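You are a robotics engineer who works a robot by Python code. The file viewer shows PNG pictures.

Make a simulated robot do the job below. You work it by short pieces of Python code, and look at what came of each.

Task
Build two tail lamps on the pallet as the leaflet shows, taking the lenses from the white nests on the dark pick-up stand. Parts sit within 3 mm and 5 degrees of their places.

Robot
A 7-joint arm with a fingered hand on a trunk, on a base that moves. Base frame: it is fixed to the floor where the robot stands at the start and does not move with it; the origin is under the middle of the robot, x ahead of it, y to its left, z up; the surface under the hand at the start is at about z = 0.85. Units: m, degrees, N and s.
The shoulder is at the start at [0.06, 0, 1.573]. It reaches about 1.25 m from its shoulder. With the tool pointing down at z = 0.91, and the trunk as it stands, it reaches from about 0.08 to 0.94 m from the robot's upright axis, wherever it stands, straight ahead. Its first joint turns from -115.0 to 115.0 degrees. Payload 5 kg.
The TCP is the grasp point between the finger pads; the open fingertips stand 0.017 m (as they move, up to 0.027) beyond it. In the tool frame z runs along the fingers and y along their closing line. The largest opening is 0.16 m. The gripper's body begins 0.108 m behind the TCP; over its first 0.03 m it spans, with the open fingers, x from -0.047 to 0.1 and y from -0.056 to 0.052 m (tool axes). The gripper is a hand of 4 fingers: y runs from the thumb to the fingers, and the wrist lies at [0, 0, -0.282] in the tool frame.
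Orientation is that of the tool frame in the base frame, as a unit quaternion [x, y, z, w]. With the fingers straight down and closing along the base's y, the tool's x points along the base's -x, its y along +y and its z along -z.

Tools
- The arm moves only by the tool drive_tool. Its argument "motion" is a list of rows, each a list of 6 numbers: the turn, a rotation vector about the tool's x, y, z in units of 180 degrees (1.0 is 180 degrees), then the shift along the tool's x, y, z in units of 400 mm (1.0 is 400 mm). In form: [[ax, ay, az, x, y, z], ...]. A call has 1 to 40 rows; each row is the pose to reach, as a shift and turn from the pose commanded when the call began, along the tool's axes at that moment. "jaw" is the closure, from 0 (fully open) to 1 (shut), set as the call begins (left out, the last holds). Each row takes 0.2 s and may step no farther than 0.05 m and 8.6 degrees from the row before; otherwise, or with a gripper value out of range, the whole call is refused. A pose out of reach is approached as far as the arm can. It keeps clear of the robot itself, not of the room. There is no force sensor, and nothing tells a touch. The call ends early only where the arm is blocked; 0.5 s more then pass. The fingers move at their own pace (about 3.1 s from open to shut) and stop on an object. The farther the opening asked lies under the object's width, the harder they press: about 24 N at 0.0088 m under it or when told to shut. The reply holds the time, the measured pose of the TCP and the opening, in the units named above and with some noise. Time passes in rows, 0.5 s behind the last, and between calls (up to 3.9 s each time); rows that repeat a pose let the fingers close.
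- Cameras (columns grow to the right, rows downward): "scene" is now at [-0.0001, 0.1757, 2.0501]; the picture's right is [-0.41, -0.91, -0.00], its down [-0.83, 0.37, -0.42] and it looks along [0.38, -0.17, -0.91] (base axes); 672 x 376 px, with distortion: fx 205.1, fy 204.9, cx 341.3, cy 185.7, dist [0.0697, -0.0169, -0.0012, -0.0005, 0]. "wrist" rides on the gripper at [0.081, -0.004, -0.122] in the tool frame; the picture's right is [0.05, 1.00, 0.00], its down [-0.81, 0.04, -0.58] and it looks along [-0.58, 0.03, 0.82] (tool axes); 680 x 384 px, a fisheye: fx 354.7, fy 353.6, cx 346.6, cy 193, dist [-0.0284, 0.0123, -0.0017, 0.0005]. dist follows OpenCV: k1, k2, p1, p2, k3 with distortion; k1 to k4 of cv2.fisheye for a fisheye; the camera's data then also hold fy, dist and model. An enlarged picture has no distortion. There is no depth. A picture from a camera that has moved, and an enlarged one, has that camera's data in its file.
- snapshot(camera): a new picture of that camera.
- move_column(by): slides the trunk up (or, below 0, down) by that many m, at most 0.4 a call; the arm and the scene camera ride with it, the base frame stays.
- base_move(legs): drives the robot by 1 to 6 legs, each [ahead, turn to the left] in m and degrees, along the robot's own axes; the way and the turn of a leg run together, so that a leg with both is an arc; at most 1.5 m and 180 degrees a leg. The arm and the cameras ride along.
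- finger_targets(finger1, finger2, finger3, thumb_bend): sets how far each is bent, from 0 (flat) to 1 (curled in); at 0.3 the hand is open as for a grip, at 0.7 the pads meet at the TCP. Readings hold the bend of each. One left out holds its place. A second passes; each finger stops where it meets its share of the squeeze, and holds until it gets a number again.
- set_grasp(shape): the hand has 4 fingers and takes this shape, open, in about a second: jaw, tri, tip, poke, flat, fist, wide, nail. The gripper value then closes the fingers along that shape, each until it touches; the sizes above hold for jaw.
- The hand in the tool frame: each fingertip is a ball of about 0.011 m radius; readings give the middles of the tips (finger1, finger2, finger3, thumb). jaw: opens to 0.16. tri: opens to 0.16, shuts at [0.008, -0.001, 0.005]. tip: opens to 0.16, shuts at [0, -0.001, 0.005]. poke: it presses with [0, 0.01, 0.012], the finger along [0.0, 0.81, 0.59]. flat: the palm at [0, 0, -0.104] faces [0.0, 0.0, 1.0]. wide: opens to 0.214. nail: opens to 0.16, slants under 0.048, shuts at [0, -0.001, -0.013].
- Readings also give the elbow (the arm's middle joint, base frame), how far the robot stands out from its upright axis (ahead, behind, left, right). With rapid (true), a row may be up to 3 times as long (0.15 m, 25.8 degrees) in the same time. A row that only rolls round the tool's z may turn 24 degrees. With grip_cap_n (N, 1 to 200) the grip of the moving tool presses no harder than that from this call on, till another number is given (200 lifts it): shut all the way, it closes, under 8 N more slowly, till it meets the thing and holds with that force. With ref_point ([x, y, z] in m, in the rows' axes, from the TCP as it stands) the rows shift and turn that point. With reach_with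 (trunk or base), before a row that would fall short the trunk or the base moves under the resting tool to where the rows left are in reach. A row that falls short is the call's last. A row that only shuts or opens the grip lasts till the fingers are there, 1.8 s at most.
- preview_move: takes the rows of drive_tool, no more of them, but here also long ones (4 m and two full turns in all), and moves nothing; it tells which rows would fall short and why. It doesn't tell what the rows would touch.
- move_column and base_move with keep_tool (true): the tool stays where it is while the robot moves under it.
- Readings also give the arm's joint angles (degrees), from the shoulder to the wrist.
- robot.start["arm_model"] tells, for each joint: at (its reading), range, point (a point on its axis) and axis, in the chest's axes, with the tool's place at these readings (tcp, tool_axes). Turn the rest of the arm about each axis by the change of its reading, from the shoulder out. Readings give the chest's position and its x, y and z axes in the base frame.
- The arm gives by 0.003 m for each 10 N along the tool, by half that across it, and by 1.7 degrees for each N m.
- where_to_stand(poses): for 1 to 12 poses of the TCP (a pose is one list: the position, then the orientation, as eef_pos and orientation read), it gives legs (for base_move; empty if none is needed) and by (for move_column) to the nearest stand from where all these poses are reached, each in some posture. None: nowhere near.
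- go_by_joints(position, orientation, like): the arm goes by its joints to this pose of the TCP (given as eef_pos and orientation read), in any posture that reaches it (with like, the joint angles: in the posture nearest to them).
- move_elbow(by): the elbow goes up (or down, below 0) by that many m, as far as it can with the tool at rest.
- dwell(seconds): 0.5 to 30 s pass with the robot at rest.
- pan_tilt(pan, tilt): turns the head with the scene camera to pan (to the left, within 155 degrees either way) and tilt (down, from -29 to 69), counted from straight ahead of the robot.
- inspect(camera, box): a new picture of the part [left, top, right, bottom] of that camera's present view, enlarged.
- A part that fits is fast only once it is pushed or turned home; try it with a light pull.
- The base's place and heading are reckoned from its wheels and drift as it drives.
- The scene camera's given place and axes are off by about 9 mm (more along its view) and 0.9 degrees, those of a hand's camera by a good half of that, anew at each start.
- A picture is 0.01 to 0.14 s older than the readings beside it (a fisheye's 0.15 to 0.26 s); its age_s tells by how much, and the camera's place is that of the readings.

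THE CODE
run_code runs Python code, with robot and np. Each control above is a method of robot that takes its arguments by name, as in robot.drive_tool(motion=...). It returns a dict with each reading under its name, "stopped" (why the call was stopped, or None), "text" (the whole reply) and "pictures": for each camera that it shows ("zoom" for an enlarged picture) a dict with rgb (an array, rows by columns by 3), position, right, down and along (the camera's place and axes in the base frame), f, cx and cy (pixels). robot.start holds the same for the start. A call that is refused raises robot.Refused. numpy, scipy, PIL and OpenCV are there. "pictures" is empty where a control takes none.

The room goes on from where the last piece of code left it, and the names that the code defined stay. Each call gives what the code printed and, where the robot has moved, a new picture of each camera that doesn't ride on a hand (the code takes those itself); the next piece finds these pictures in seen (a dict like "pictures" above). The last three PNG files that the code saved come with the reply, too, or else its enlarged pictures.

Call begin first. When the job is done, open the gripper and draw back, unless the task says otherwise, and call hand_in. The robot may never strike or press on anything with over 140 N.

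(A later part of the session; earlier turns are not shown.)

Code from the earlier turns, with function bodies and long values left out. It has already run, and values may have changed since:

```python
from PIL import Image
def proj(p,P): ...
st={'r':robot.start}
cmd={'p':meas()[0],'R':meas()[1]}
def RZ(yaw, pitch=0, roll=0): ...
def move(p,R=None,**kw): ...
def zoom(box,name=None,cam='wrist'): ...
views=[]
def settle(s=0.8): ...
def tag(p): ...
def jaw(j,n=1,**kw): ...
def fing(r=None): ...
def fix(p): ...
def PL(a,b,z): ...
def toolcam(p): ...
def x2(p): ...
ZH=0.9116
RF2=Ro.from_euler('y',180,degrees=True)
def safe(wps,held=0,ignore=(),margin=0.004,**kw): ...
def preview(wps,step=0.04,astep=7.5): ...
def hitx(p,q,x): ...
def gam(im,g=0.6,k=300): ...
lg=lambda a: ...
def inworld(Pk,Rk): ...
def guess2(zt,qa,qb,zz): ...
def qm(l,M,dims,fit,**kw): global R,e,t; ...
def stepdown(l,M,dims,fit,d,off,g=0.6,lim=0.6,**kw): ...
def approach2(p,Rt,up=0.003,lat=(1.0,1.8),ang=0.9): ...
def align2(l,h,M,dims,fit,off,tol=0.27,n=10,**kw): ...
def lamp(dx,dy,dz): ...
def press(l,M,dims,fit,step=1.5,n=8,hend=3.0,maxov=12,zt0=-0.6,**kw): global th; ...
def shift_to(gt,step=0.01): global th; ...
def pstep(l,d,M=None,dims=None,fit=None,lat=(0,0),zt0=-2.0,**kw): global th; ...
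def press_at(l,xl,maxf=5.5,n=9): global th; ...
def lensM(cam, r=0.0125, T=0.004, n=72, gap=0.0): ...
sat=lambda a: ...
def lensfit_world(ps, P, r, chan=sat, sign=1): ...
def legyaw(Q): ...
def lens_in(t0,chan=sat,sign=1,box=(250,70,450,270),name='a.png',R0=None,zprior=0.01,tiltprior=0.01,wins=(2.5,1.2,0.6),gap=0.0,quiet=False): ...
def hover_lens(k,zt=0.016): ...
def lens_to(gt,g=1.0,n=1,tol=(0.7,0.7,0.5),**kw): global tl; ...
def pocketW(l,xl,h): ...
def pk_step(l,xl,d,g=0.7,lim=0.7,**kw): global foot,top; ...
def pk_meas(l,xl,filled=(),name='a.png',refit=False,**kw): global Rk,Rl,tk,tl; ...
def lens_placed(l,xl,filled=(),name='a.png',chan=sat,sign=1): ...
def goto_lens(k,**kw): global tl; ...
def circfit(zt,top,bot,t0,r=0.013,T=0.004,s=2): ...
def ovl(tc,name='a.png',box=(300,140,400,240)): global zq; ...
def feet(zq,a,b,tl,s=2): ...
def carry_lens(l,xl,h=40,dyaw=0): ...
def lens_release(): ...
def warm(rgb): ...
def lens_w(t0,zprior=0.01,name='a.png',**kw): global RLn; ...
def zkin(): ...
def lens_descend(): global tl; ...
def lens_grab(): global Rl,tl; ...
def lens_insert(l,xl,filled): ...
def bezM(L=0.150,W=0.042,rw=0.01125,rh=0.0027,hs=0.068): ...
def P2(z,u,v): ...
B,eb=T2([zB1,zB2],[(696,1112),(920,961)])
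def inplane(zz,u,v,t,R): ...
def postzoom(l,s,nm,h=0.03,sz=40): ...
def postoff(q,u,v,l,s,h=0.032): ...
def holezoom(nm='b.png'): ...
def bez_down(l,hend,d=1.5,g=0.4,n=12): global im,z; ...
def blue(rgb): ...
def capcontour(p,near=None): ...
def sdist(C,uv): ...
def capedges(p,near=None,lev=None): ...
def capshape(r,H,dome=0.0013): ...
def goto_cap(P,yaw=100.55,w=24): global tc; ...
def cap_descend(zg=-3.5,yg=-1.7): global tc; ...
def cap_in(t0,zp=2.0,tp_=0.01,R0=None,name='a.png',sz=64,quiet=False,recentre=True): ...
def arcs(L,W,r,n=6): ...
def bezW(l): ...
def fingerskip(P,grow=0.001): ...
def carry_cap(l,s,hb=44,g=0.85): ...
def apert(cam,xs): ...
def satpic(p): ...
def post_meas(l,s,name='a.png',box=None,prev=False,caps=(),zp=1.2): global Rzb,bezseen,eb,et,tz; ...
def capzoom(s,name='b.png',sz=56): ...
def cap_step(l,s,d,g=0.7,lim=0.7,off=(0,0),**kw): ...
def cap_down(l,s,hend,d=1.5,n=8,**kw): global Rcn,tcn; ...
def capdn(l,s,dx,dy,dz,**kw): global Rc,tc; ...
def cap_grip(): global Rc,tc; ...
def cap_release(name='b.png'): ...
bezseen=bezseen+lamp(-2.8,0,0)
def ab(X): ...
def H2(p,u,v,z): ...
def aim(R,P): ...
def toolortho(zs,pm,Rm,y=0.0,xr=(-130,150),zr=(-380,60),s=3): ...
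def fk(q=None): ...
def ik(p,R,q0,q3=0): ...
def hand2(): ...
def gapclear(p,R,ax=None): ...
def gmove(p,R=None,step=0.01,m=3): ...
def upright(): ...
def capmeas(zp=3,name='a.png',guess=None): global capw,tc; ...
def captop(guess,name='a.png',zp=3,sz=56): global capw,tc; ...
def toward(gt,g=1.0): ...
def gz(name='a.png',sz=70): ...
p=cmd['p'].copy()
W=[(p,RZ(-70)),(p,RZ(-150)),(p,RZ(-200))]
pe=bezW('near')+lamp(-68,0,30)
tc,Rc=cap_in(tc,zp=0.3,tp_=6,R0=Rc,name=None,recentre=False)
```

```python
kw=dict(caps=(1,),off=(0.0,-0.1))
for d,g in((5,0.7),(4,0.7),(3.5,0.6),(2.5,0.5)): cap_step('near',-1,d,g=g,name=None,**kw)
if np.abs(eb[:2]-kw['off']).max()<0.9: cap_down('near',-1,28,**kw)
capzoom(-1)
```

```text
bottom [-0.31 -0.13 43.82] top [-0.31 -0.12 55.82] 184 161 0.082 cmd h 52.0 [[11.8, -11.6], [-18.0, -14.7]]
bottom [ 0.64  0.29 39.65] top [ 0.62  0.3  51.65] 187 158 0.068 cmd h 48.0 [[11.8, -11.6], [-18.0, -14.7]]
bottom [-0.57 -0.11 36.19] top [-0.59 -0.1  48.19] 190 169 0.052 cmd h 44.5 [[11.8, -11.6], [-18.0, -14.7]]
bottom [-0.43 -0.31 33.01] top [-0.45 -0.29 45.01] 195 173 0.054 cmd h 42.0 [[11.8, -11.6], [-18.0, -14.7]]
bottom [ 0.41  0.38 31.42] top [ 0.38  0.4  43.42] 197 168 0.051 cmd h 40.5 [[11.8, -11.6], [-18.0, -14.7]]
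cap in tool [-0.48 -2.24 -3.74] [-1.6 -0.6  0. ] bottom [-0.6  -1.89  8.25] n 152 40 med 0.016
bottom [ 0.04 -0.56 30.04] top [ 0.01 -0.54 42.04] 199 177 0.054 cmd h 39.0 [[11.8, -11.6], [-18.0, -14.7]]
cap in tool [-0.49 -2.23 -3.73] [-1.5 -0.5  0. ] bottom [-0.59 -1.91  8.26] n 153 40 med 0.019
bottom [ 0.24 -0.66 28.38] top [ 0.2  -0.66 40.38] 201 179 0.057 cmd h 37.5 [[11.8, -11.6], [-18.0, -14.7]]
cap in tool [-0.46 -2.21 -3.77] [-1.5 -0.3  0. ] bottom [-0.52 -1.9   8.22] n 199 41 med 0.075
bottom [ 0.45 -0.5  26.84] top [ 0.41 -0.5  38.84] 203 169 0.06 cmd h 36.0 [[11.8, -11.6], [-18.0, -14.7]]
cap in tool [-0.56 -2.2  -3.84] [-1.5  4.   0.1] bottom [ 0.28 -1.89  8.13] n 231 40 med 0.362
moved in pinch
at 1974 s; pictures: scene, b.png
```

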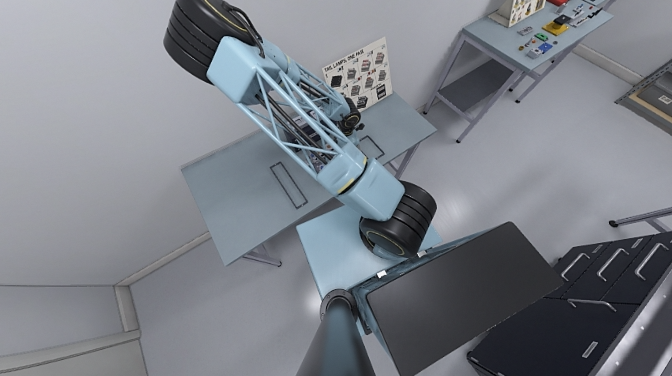

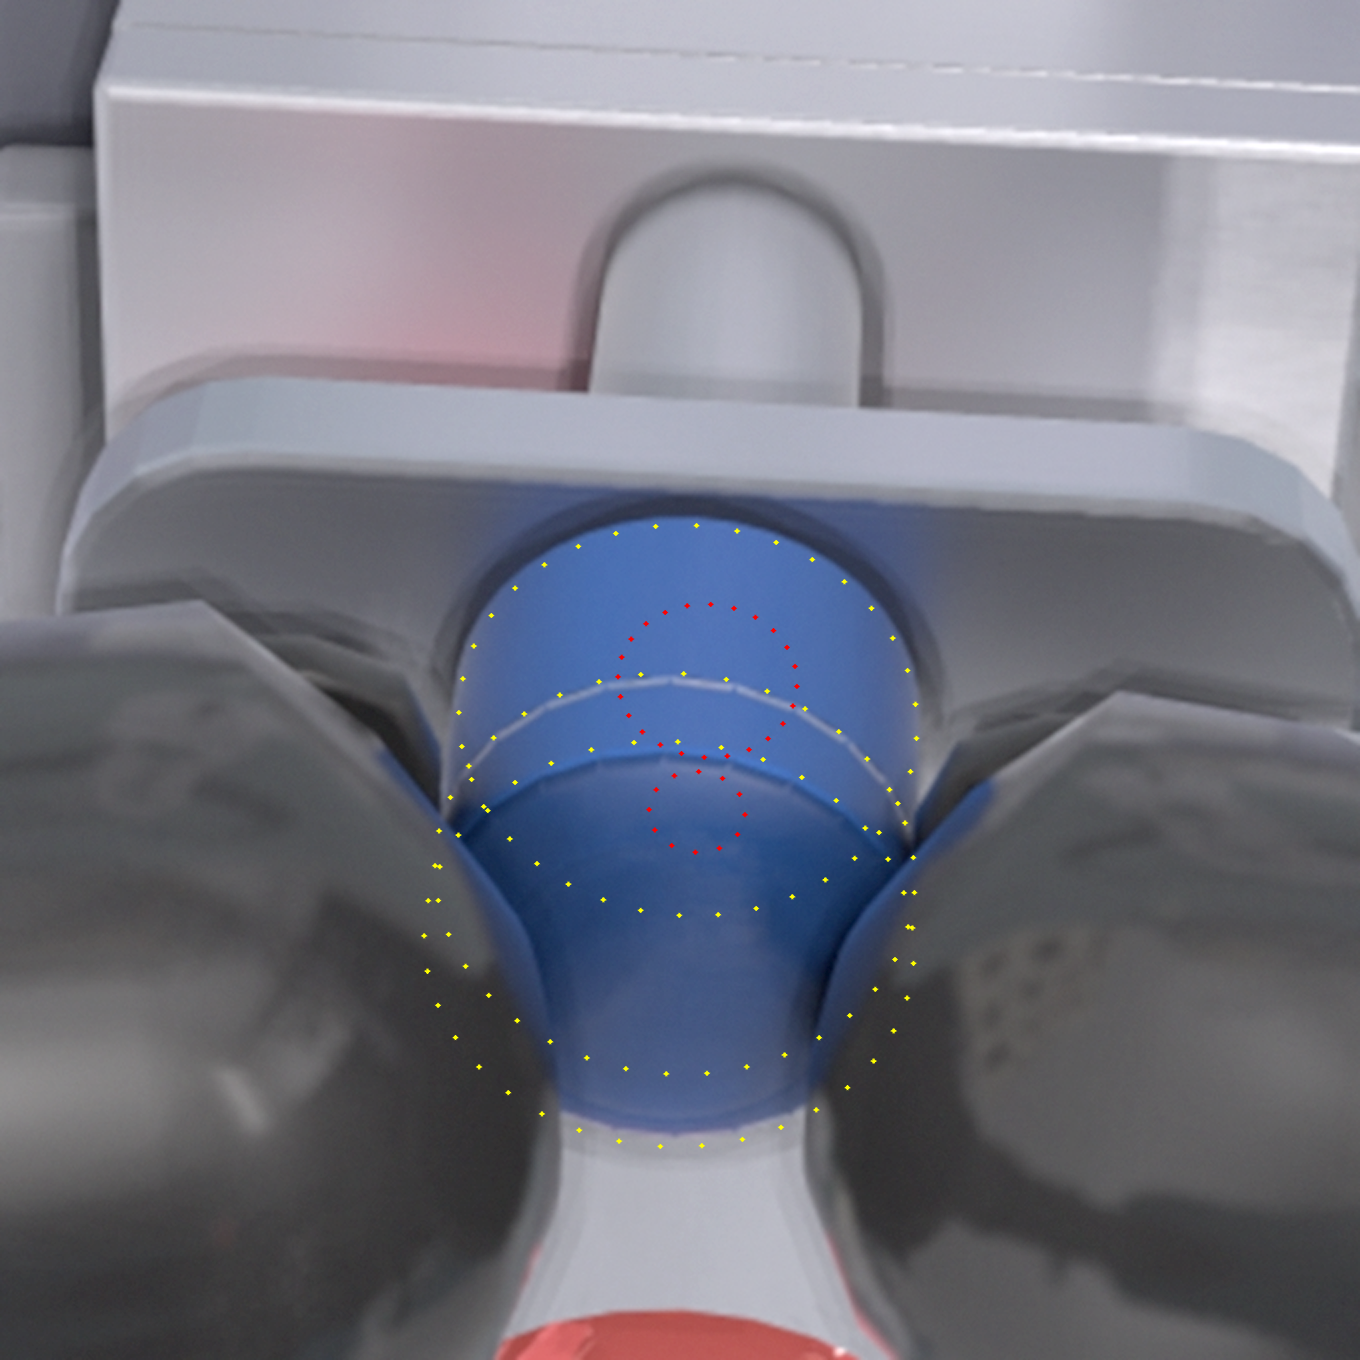

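```python
move(cmd['p']+lamp(-0.5,0.3,-1.6),step=0.003,verbose=False); settle(0.6); post_meas('near',-1,prev=True,name=None,caps=(1,)); capzoom(-1,'a.png')
if eb[2]>25.9: move(cmd['p']+lamp(0,0,-1.25),step=0.003,verbose=False); settle(0.6); post_meas('near',-1,prev=True,name=None,caps=(1,))
cap_release()
```

```text
bottom [-0.17 -0.08 24.83] top [-0.21 -0.06 36.83] 209 183 0.058 cmd h 34.4 [[11.8, -11.6], [-18.0, -14.7]]
1979.2 nail w 0.021 bend [0.02, 0.7, 0.02, 0.55] tips [[29.2, 121.8, -12.6], [-0.7, 20.3, -11.9], [-30.2, 123.8, -15.1], [0.3, -23.9, -14.0]]
at 1979 s; pictures: scene, a.png, b.png
```

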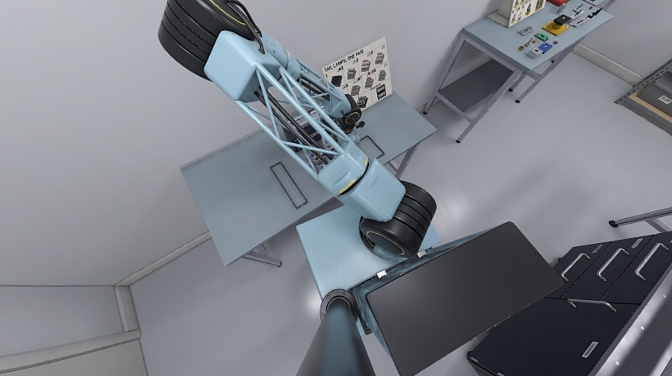

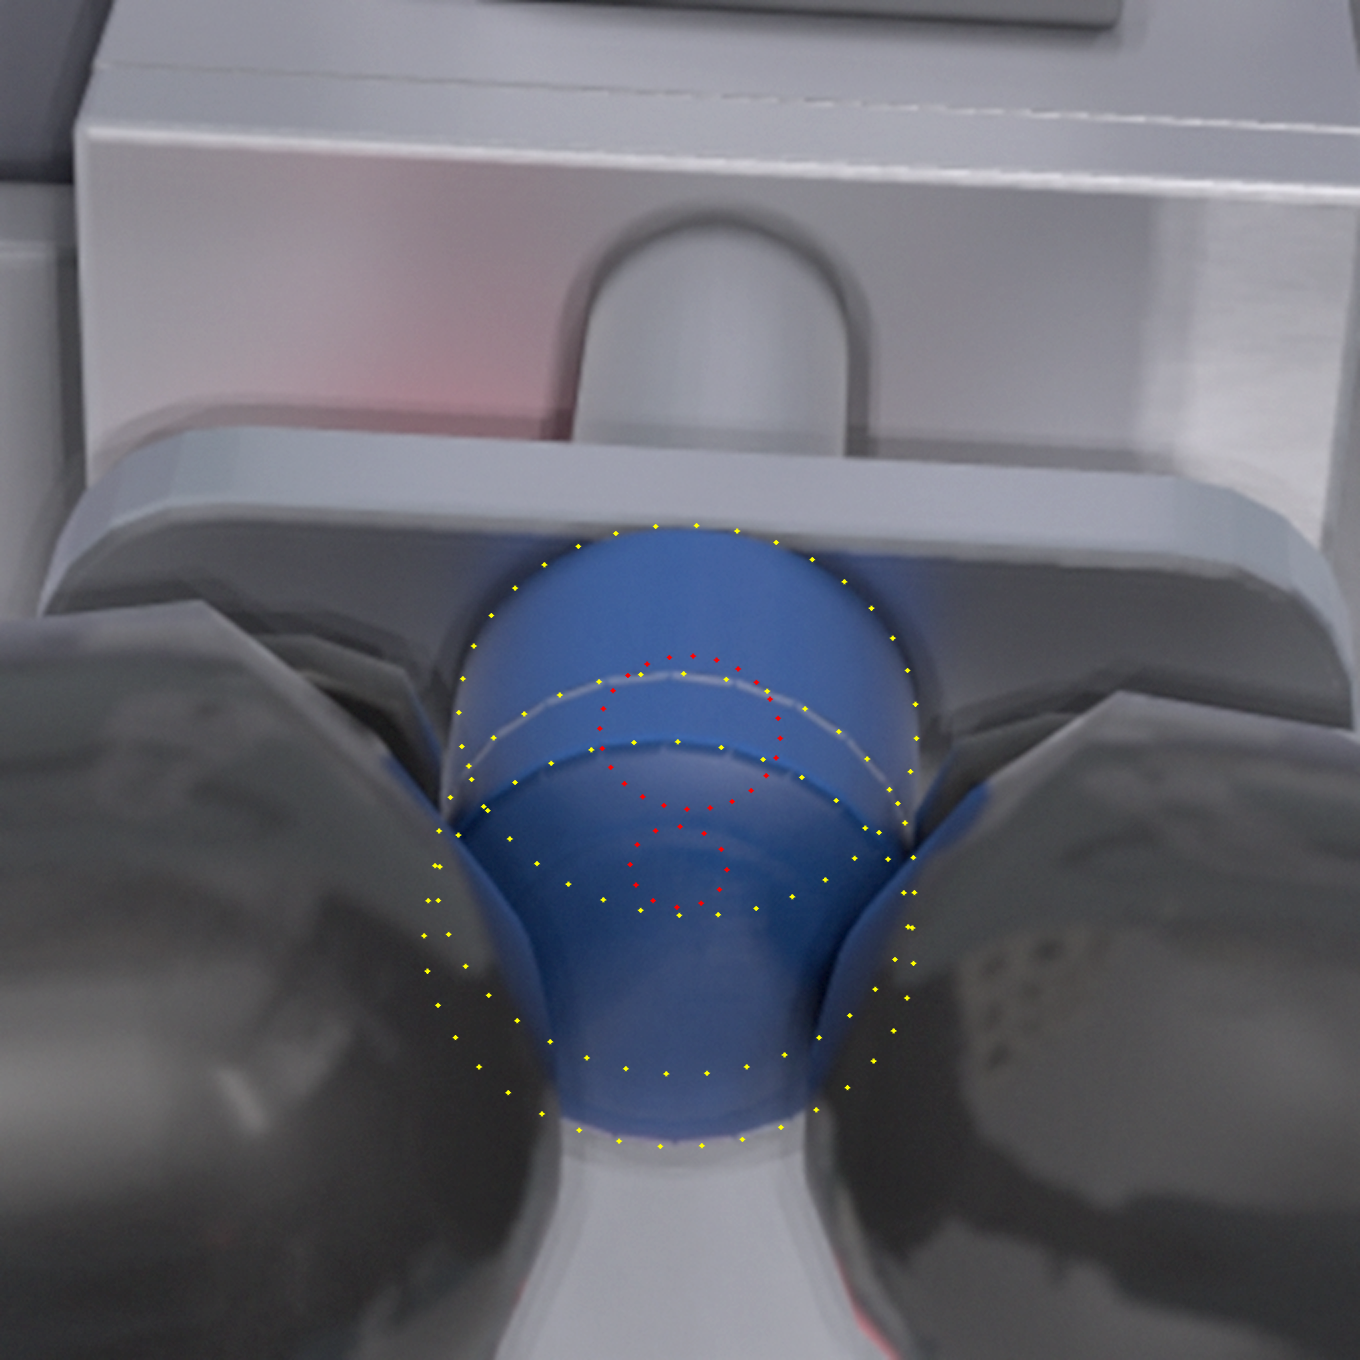

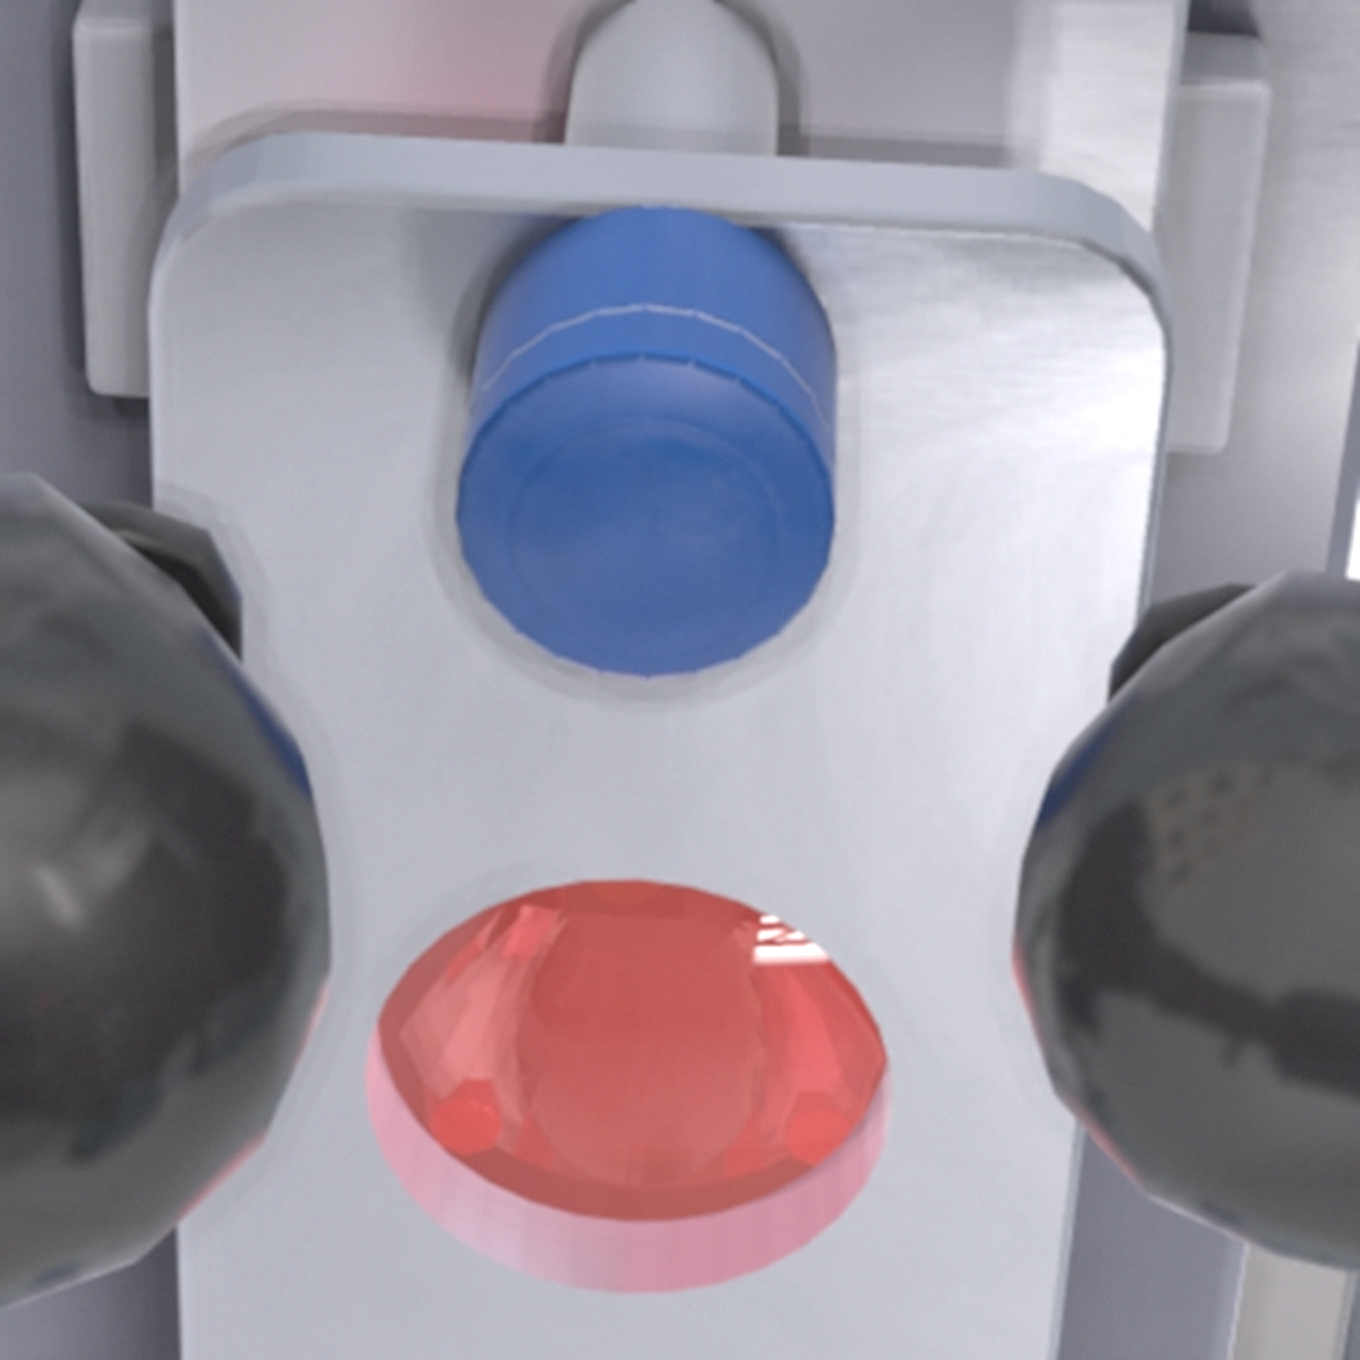

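```python
def bez_h(l,s,name=None,caps=(-1,1),prev=True):
    global tc,Rc
    tc=np.array([0,-0.0015,-0.012]); Rc=RF2
    post_meas(l,s,prev=prev,name=name,caps=caps)   # eb = tool point (0,-1.5,0) against the post
def pzoom(name,sz=70):
    u,v=proj(toolcam(views[0]),np.array([0,-0.0015,0.008]))[0]; q=toolcam(fix(tag(zoom([u-sz/2,v-sz/2,u+sz/2,v+sz/2])))); Image.fromarray(gam(x2(q),0.75,320)).save(name)
jaw(1,3,grip_cap_n=1.5); settle(2); fing(); bez_h('near',-1)
for d in(3.5,2.5,2,1.5,1.5,1.5):
    c=np.clip(-eb[:2]*0.5,-0.6,0.6) if eb[2]>42 else (0,0)
    move(cmd['p']+lamp(c[0],c[1],-d),step=0.003,verbose=False); settle(0.6); bez_h('near',-1)
pzoom('a.png')
```

```text
1983.1 nail w 0.0001 bend [0.05, 0.75, 0.07, 0.84] tips [[29.8, 120.0, -10.3], [0.4, 7.2, -11.3], [-30.3, 118.8, -9.3], [0.1, -13.3, -12.3]]
bottom [-1.05  0.34 50.26] top [-0.93  0.71 62.25] 176 156 0.082 cmd h 50.4 [[7.2, -11.3], [-13.3, -12.3]]
bottom [-1.27 -0.59 47.46] top [-1.16 -0.22 59.45] 176 155 0.062 cmd h 46.9 [[7.2, -11.3], [-13.3, -12.3]]
bottom [ 0.16 -0.52 44.42] top [ 0.27 -0.15 56.41] 184 166 0.067 cmd h 44.4 [[7.2, -11.3], [-13.3, -12.3]]
bottom [ 0.04  0.72 42.21] top [ 0.15  1.08 54.2 ] 182 161 0.06 cmd h 42.4 [[7.2, -11.3], [-13.3, -12.3]]
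bottom [ 0.19  0.58 41.  ] top [ 0.29  0.95 53.  ] 188 169 0.052 cmd h 40.9 [[7.2, -11.3], [-13.3, -12.3]]
bottom [ 0.41  0.48 39.41] top [ 0.5   0.85 51.41] 189 164 0.048 cmd h 39.4 [[7.2, -11.3], [-13.3, -12.3]]
bottom [-0.28 -0.2  37.82] top [-0.19  0.15 49.82] 187 170 0.059 cmd h 37.9 [[7.2, -11.3], [-13.3, -12.3]]
at 1990 s; pictures: scene, a.png
```

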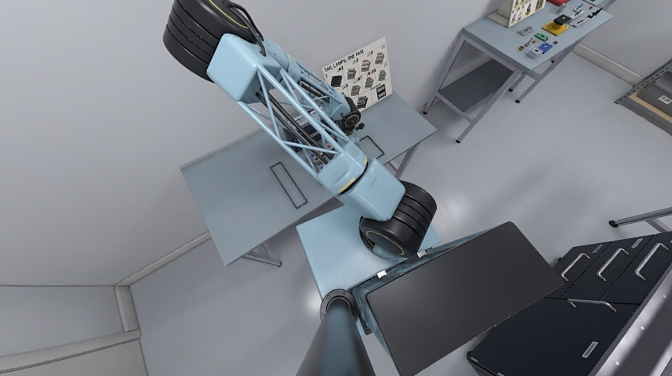

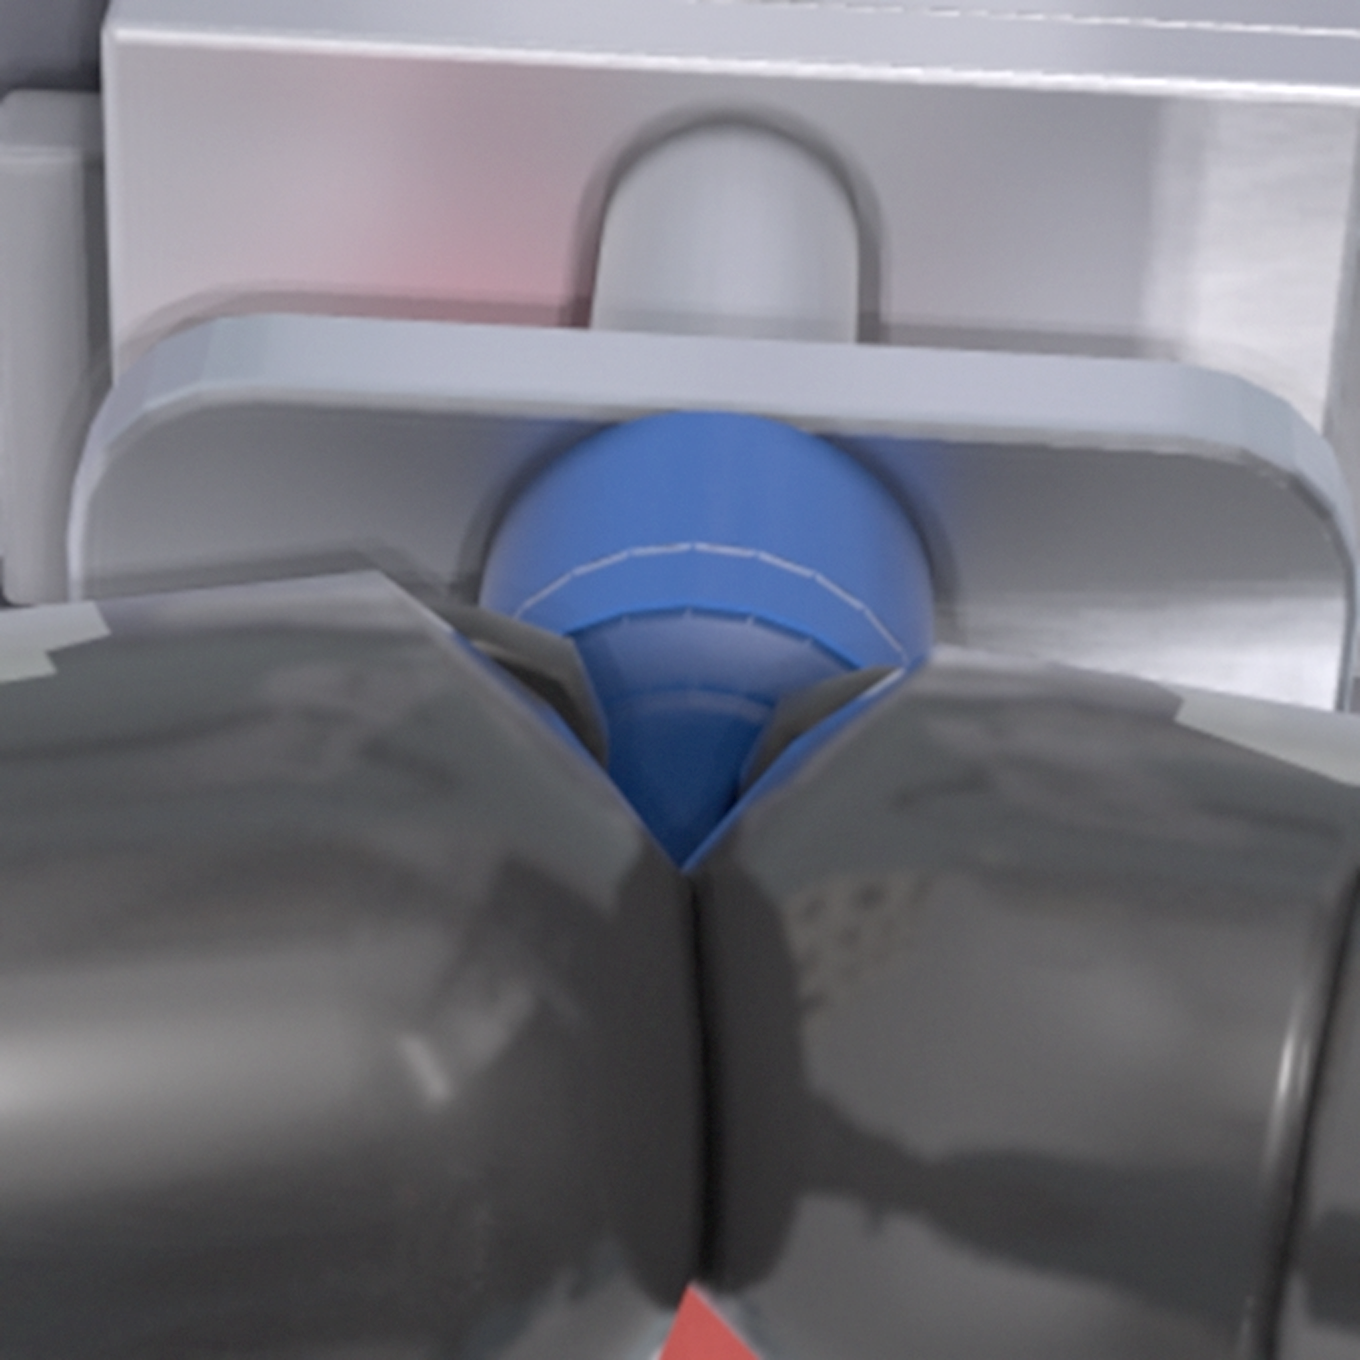

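```python
for d in(1.5,1.5,1.5):
    move(cmd['p']+lamp(0,0,-d),step=0.003,verbose=False); settle(0.6); bez_h('near',-1)
pzoom('a.png'); fing()
```

```text
bottom [-0.19 -0.4  36.72] top [-0.11 -0.03 48.71] 194 174 0.057 cmd h 36.4 [[7.1, -11.6], [-13.0, -13.8]]
bottom [-0.18 -0.5  36.36] top [-0.1  -0.13 48.36] 192 169 0.06 cmd h 34.9 [[7.1, -11.6], [-11.4, -14.3]]
bottom [-0.1  -0.35 35.87] top [-0.02  0.02 47.86] 196 176 0.053 cmd h 33.4 [[7.1, -11.6], [-13.4, -13.7]]
1993.0 nail w 0.0001 bend [0.05, 0.75, 0.07, 0.86] tips [[29.8, 120.0, -10.3], [0.6, 7.1, -11.6], [-30.3, 118.8, -9.3], [0.2, -13.4, -13.7]]
at 1993 s; pictures: scene, a.png
```

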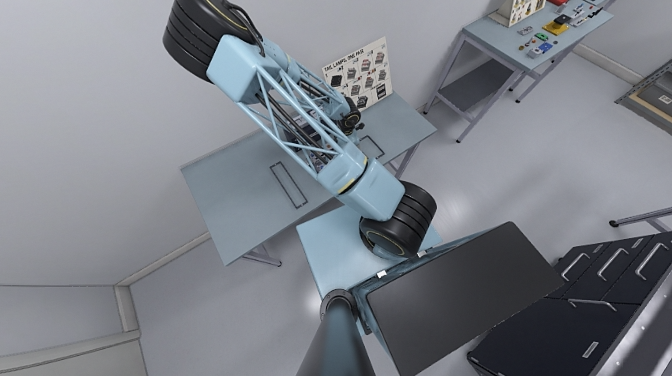

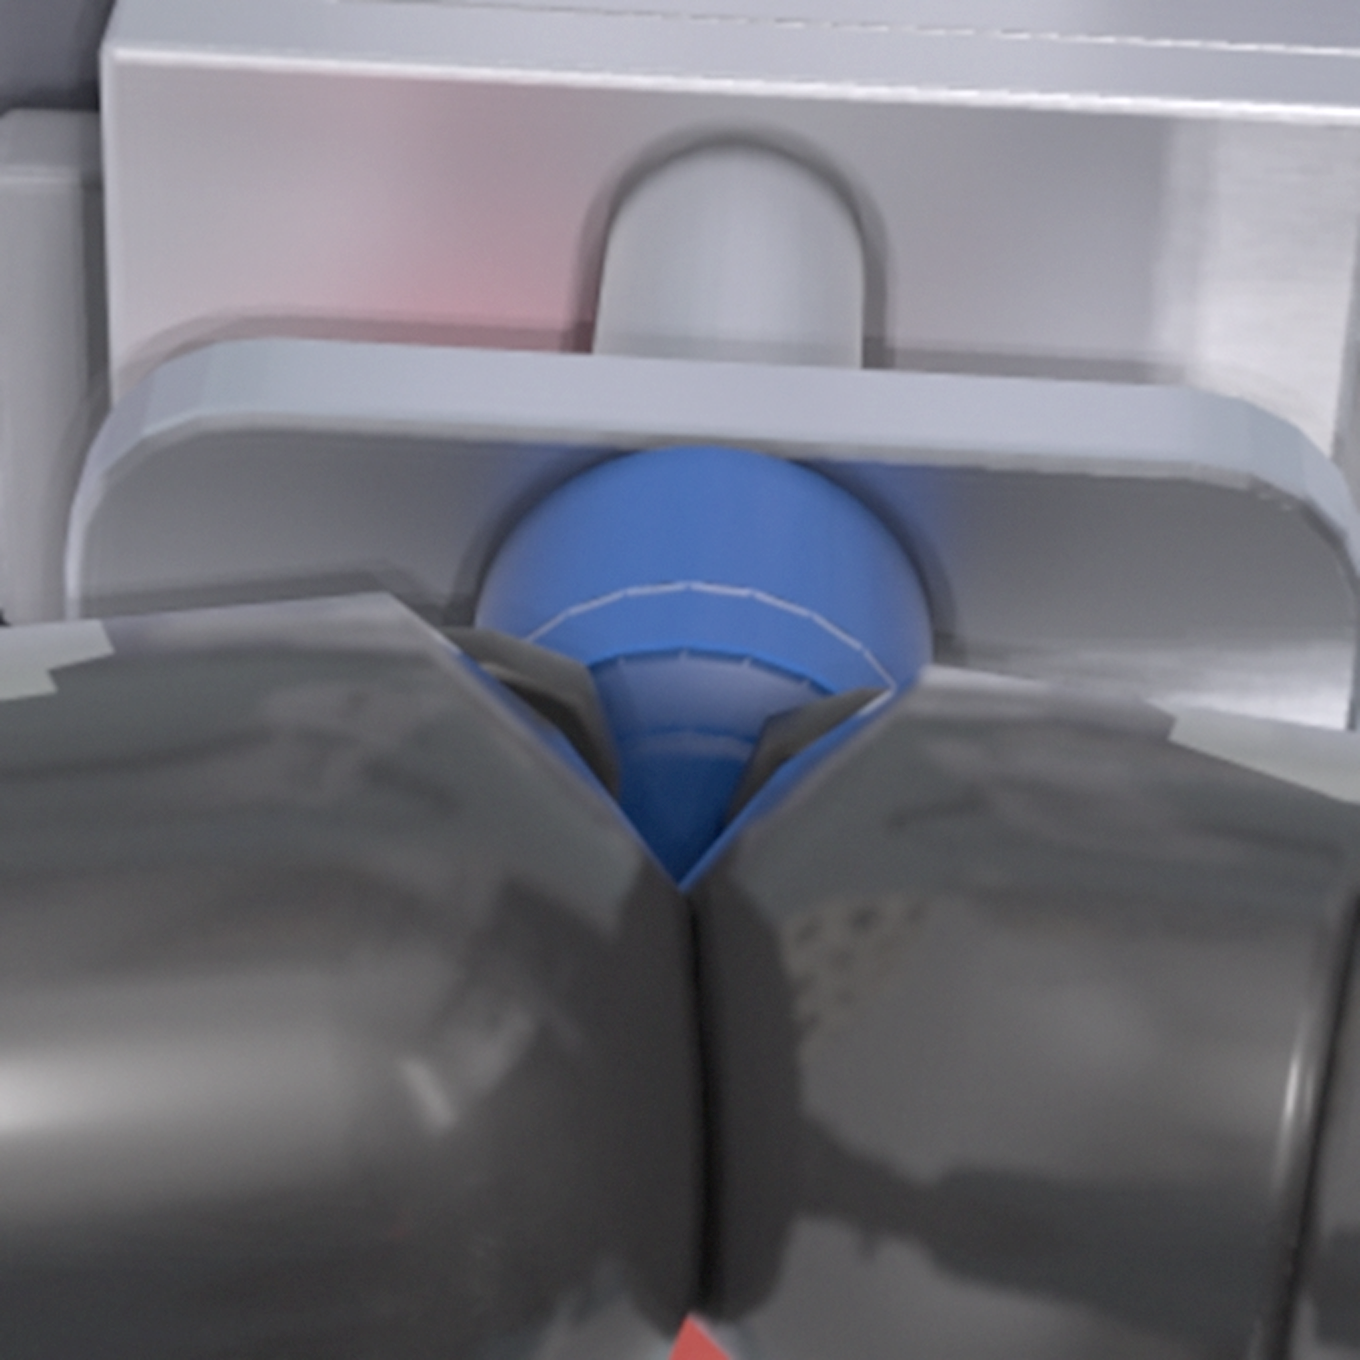

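```python
move(cmd['p']+lamp(0,0,-1.3),step=0.003,verbose=False); settle(0.6); bez_h('near',-1)
move(cmd['p']+lamp(0,0,8),step=0.002,verbose=False); move(cmd['p']+lamp(0,0,22),step=0.008,verbose=False); settle(0.6); bez_h('near',-1)
DB=bezseen-bezW('near'); print(DB*1000)
def over_cap(l,s,h=52):
    global bezseen
    Rt=RZ(100.55); bezseen=bezW(l)+DB; p=bezseen+lamp(s*68,0,h-25)-Rt.apply([0,-0.0015,0])
    safe([([p[0],p[1],ZH+0.063],Rt)],step=0.015,astep=2); move(p,step=0.005,verbose=False); settle(0.8); fing()
    bez_h(l,s); bez_h(l,s,name='a.png')
over_cap('far',-1)
```

```text
bottom [-0.16 -0.33 35.51] top [-0.07  0.05 47.5 ] 192 172 0.057 cmd h 32.1 [[7.1, -11.6], [-12.6, -15.5]]
bottom [ 1.82  0.09 62.82] top [ 1.97  0.45 74.82] 107 94 0.067 cmd h 62.1 [[6.9, -11.0], [-12.4, -13.3]]
[-0.8138 -3.4394 -0.383 ]
2000.2 nail w 0.0001 bend [0.05, 0.75, 0.07, 0.85] tips [[29.8, 120.0, -10.3], [-0.1, 6.9, -11.0], [-30.3, 118.8, -9.3], [0.2, -12.4, -13.3]]
bottom [-0.23  1.06 51.44] top [-0.22  1.01 63.44] 113 93 0.062 cmd h 51.6 [[6.9, -11.0], [-12.4, -13.3]]
bottom [-0.15  1.03 52.08] top [ 0.04  0.98 64.07] 155 105 0.1 cmd h 51.6 [[6.9, -11.0], [-12.4, -13.3]]
at 2000 s; pictures: scene, a.png
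```

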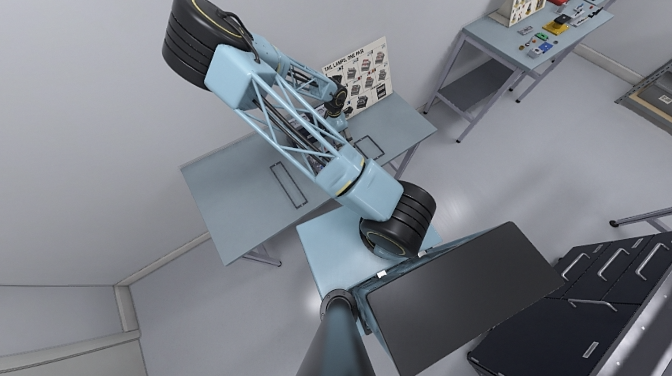

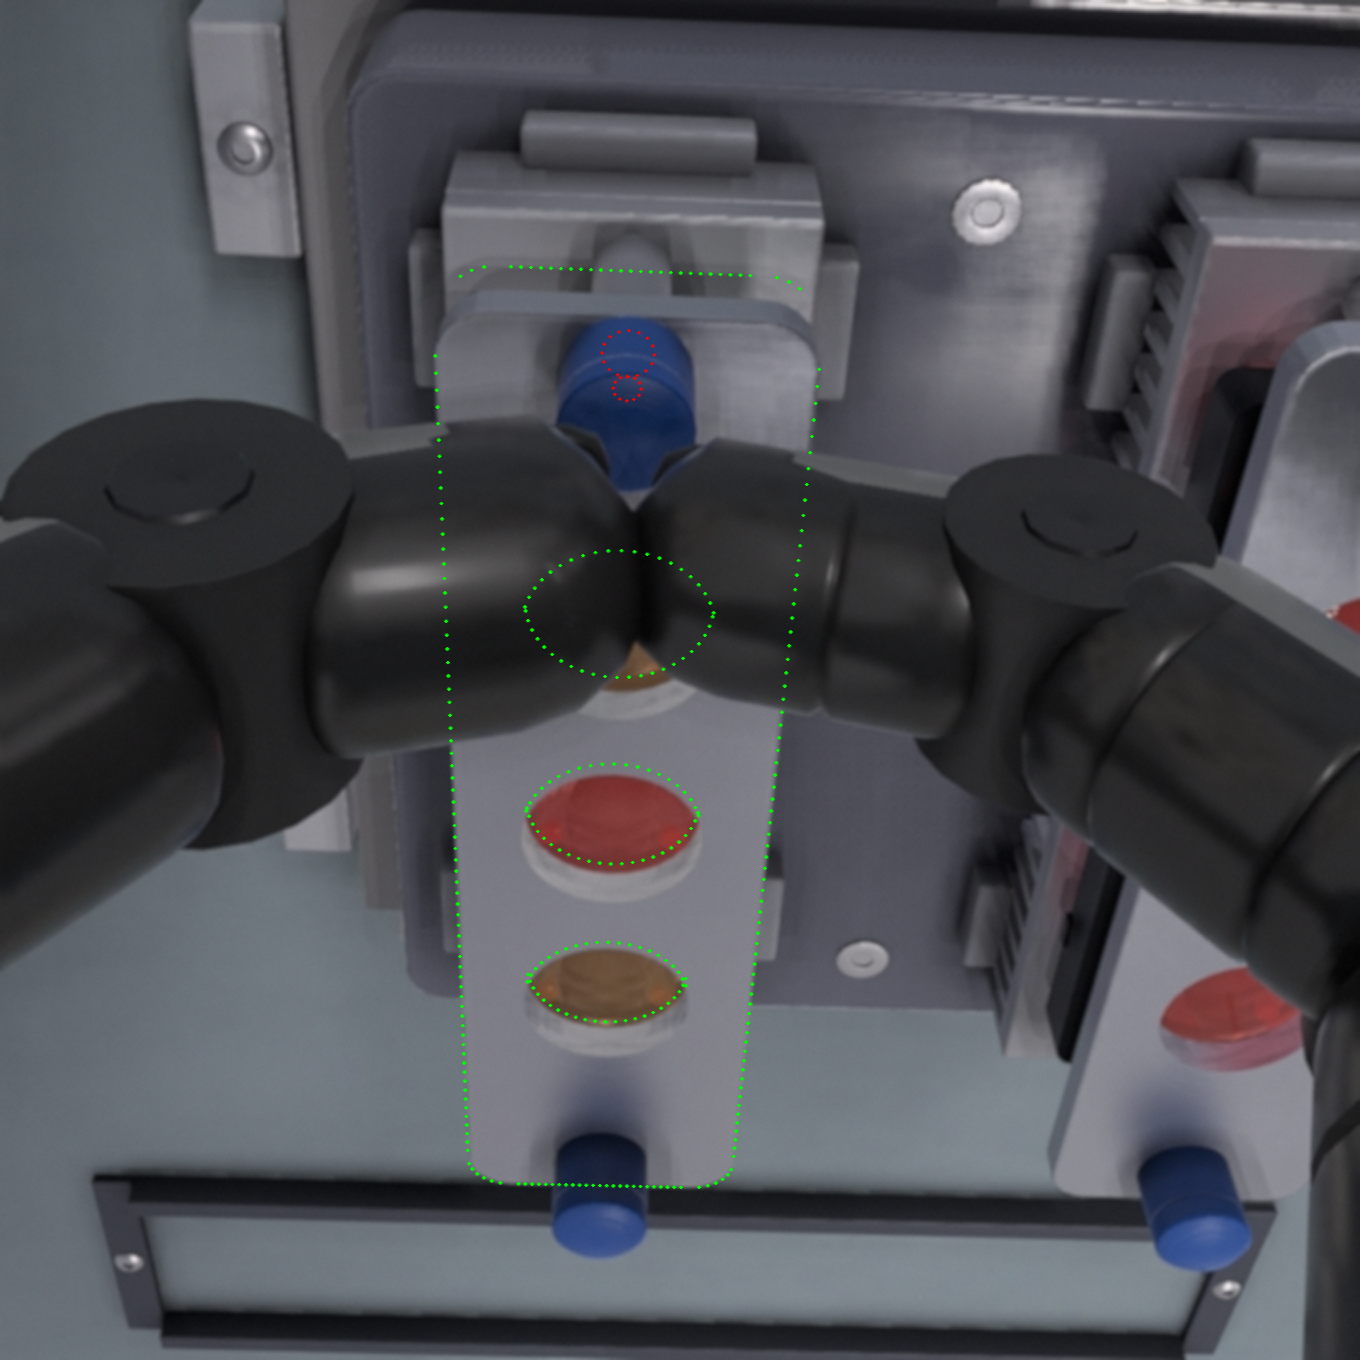

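```python
bezseen=bezseen+lamp(2.6,0,0); bez_h('far',-1); bez_h('far',-1,name='a.png'); DB=bezseen-bezW('far'); print(DB*1000)
```

```text
bottom [-2.94  1.09 51.44] top [-2.94  1.04 63.44] 218 186 0.051 cmd h 51.6 [[6.9, -11.0], [-12.4, -13.3]]
bottom [-2.95  1.08 51.46] top [-2.95  1.04 63.46] 218 185 0.054 cmd h 51.6 [[6.9, -11.0], [-12.4, -13.3]]
[-0.6696 -0.3931  0.1869]
at 2000 s; pictures: a.png
```

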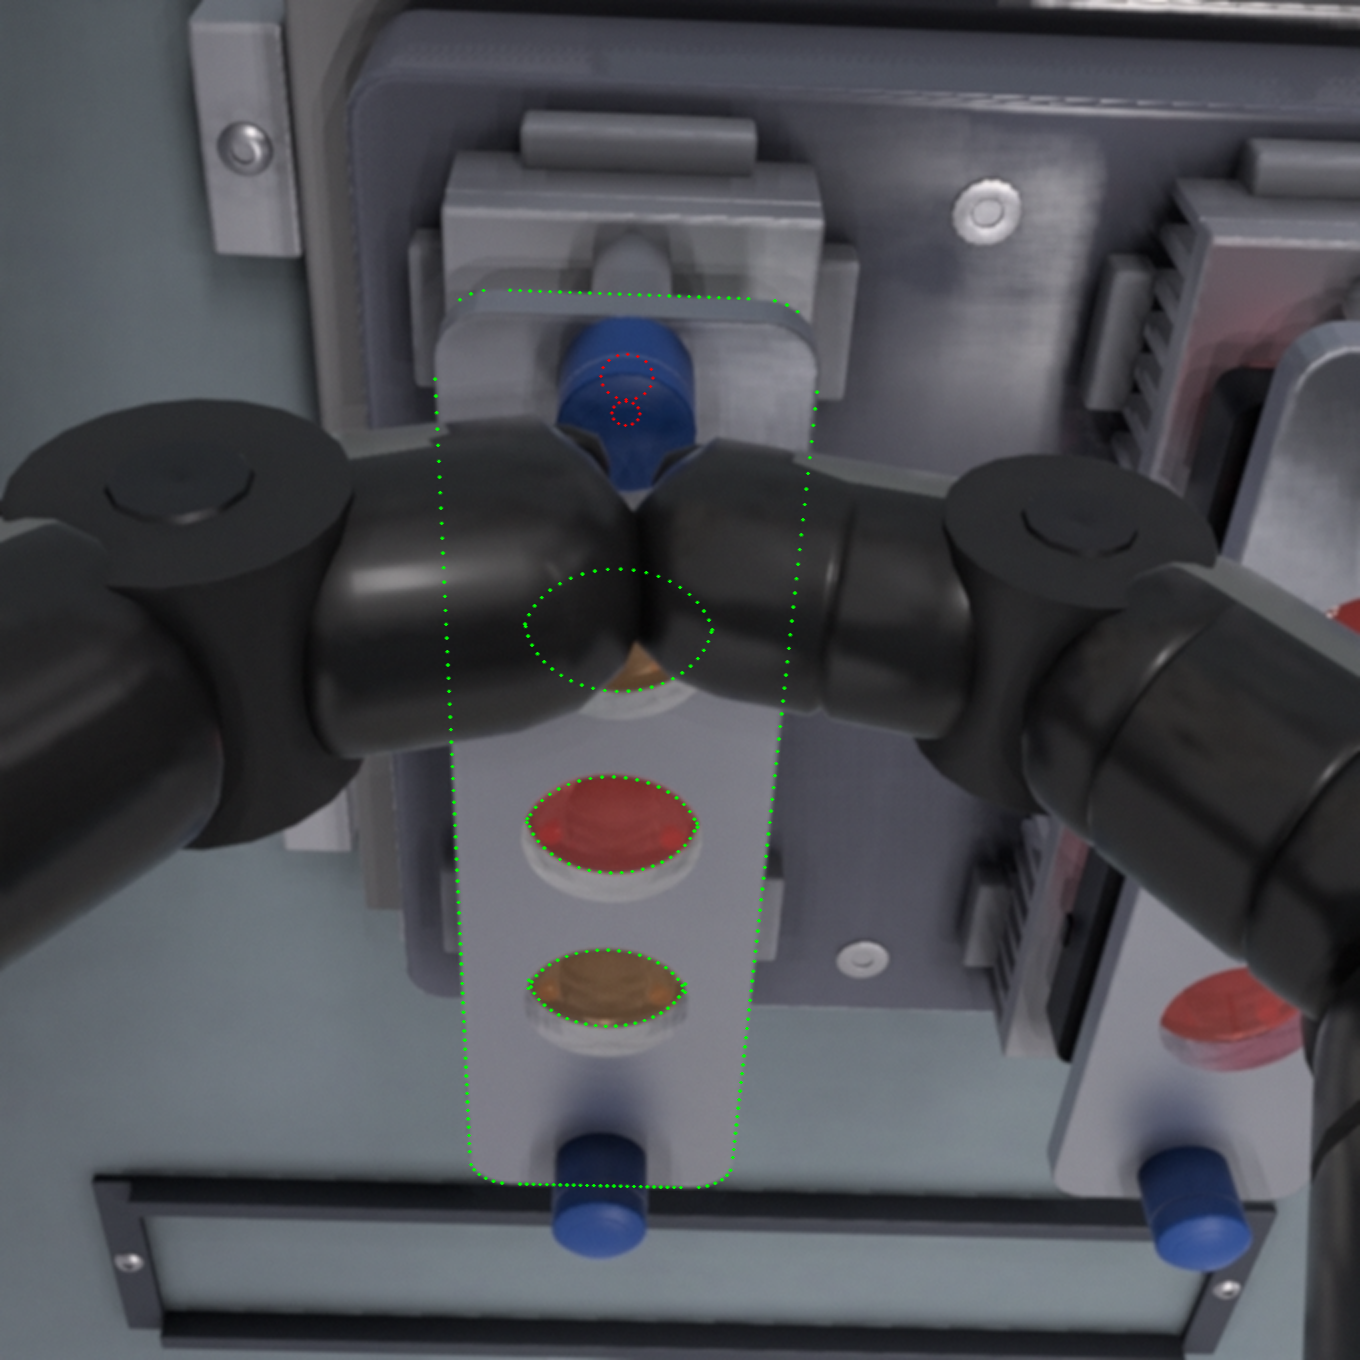

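```python
def push_cap(l,s):
    for d,g,lim in((4,0.85,3),(3.5,0.6,0.8),(3,0.5,0.6)):
        c=np.clip(-eb[:2]*g,-lim,lim); move(cmd['p']+lamp(c[0],c[1],-d),step=0.003,verbose=False); settle(0.6); bez_h(l,s)
    assert np.abs(eb[:2]).max()<1.3 and eb[2]>38.5
    D=eb[2]-32.6
    for k in range(3): move(cmd['p']+lamp(0,0,-D/3),step=0.0015,verbose=False); settle(0.6); bez_h(l,s)
    pzoom('b.png')
    move(cmd['p']+lamp(0,0,8),step=0.002,verbose=False); move(cmd['p']+lamp(0,0,22),step=0.008,verbose=False)
push_cap('far',-1)
over_cap('far',1)
```

```text
bottom [-0.21  0.01 47.57] top [-0.2  -0.03 59.57] 220 181 0.055 cmd h 47.6 [[6.9, -11.0], [-12.4, -13.3]]
bottom [ 0.03 -0.31 43.71] top [ 0.04 -0.36 55.71] 225 187 0.054 cmd h 44.1 [[6.9, -11.0], [-12.4, -13.3]]
bottom [-0.48  0.12 41.03] top [-0.47  0.07 53.03] 220 188 0.054 cmd h 41.1 [[6.9, -11.0], [-12.4, -13.3]]
bottom [-0.04 -0.05 37.09] top [-0.04 -0.1  49.09] 234 204 0.048 cmd h 38.3 [[6.9, -11.0], [-12.4, -13.3]]
bottom [-2.46 -0.22 36.67] top [-2.4  -0.26 48.67] 134 109 0.045 cmd h 35.5 [[6.9, -12.2], [-12.4, -13.3]]
bottom [-0.46 -0.18 32.23] top [-0.34 -0.19 44.23] 145 101 0.082 cmd h 32.7 [[8.1, -12.2], [-12.2, -13.6]]
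2014.0 nail w 0.0001 bend [0.05, 0.75, 0.07, 0.85] tips [[29.8, 120.0, -10.3], [0.3, 8.2, -11.3], [-30.3, 118.8, -9.3], [0.0, -13.8, -14.5]]
bottom [ 0.04 -0.37 53.08] top [ 0.03 -0.41 65.08] 170 124 0.081 cmd h 52.2 [[8.2, -11.3], [-13.8, -14.5]]
bottom [ 0.03 -0.36 53.1 ] top [ 0.02 -0.39 65.1 ] 170 126 0.081 cmd h 52.2 [[8.2, -11.3], [-13.8, -14.5]]
at 2014 s; pictures: scene, b.png, a.png
```

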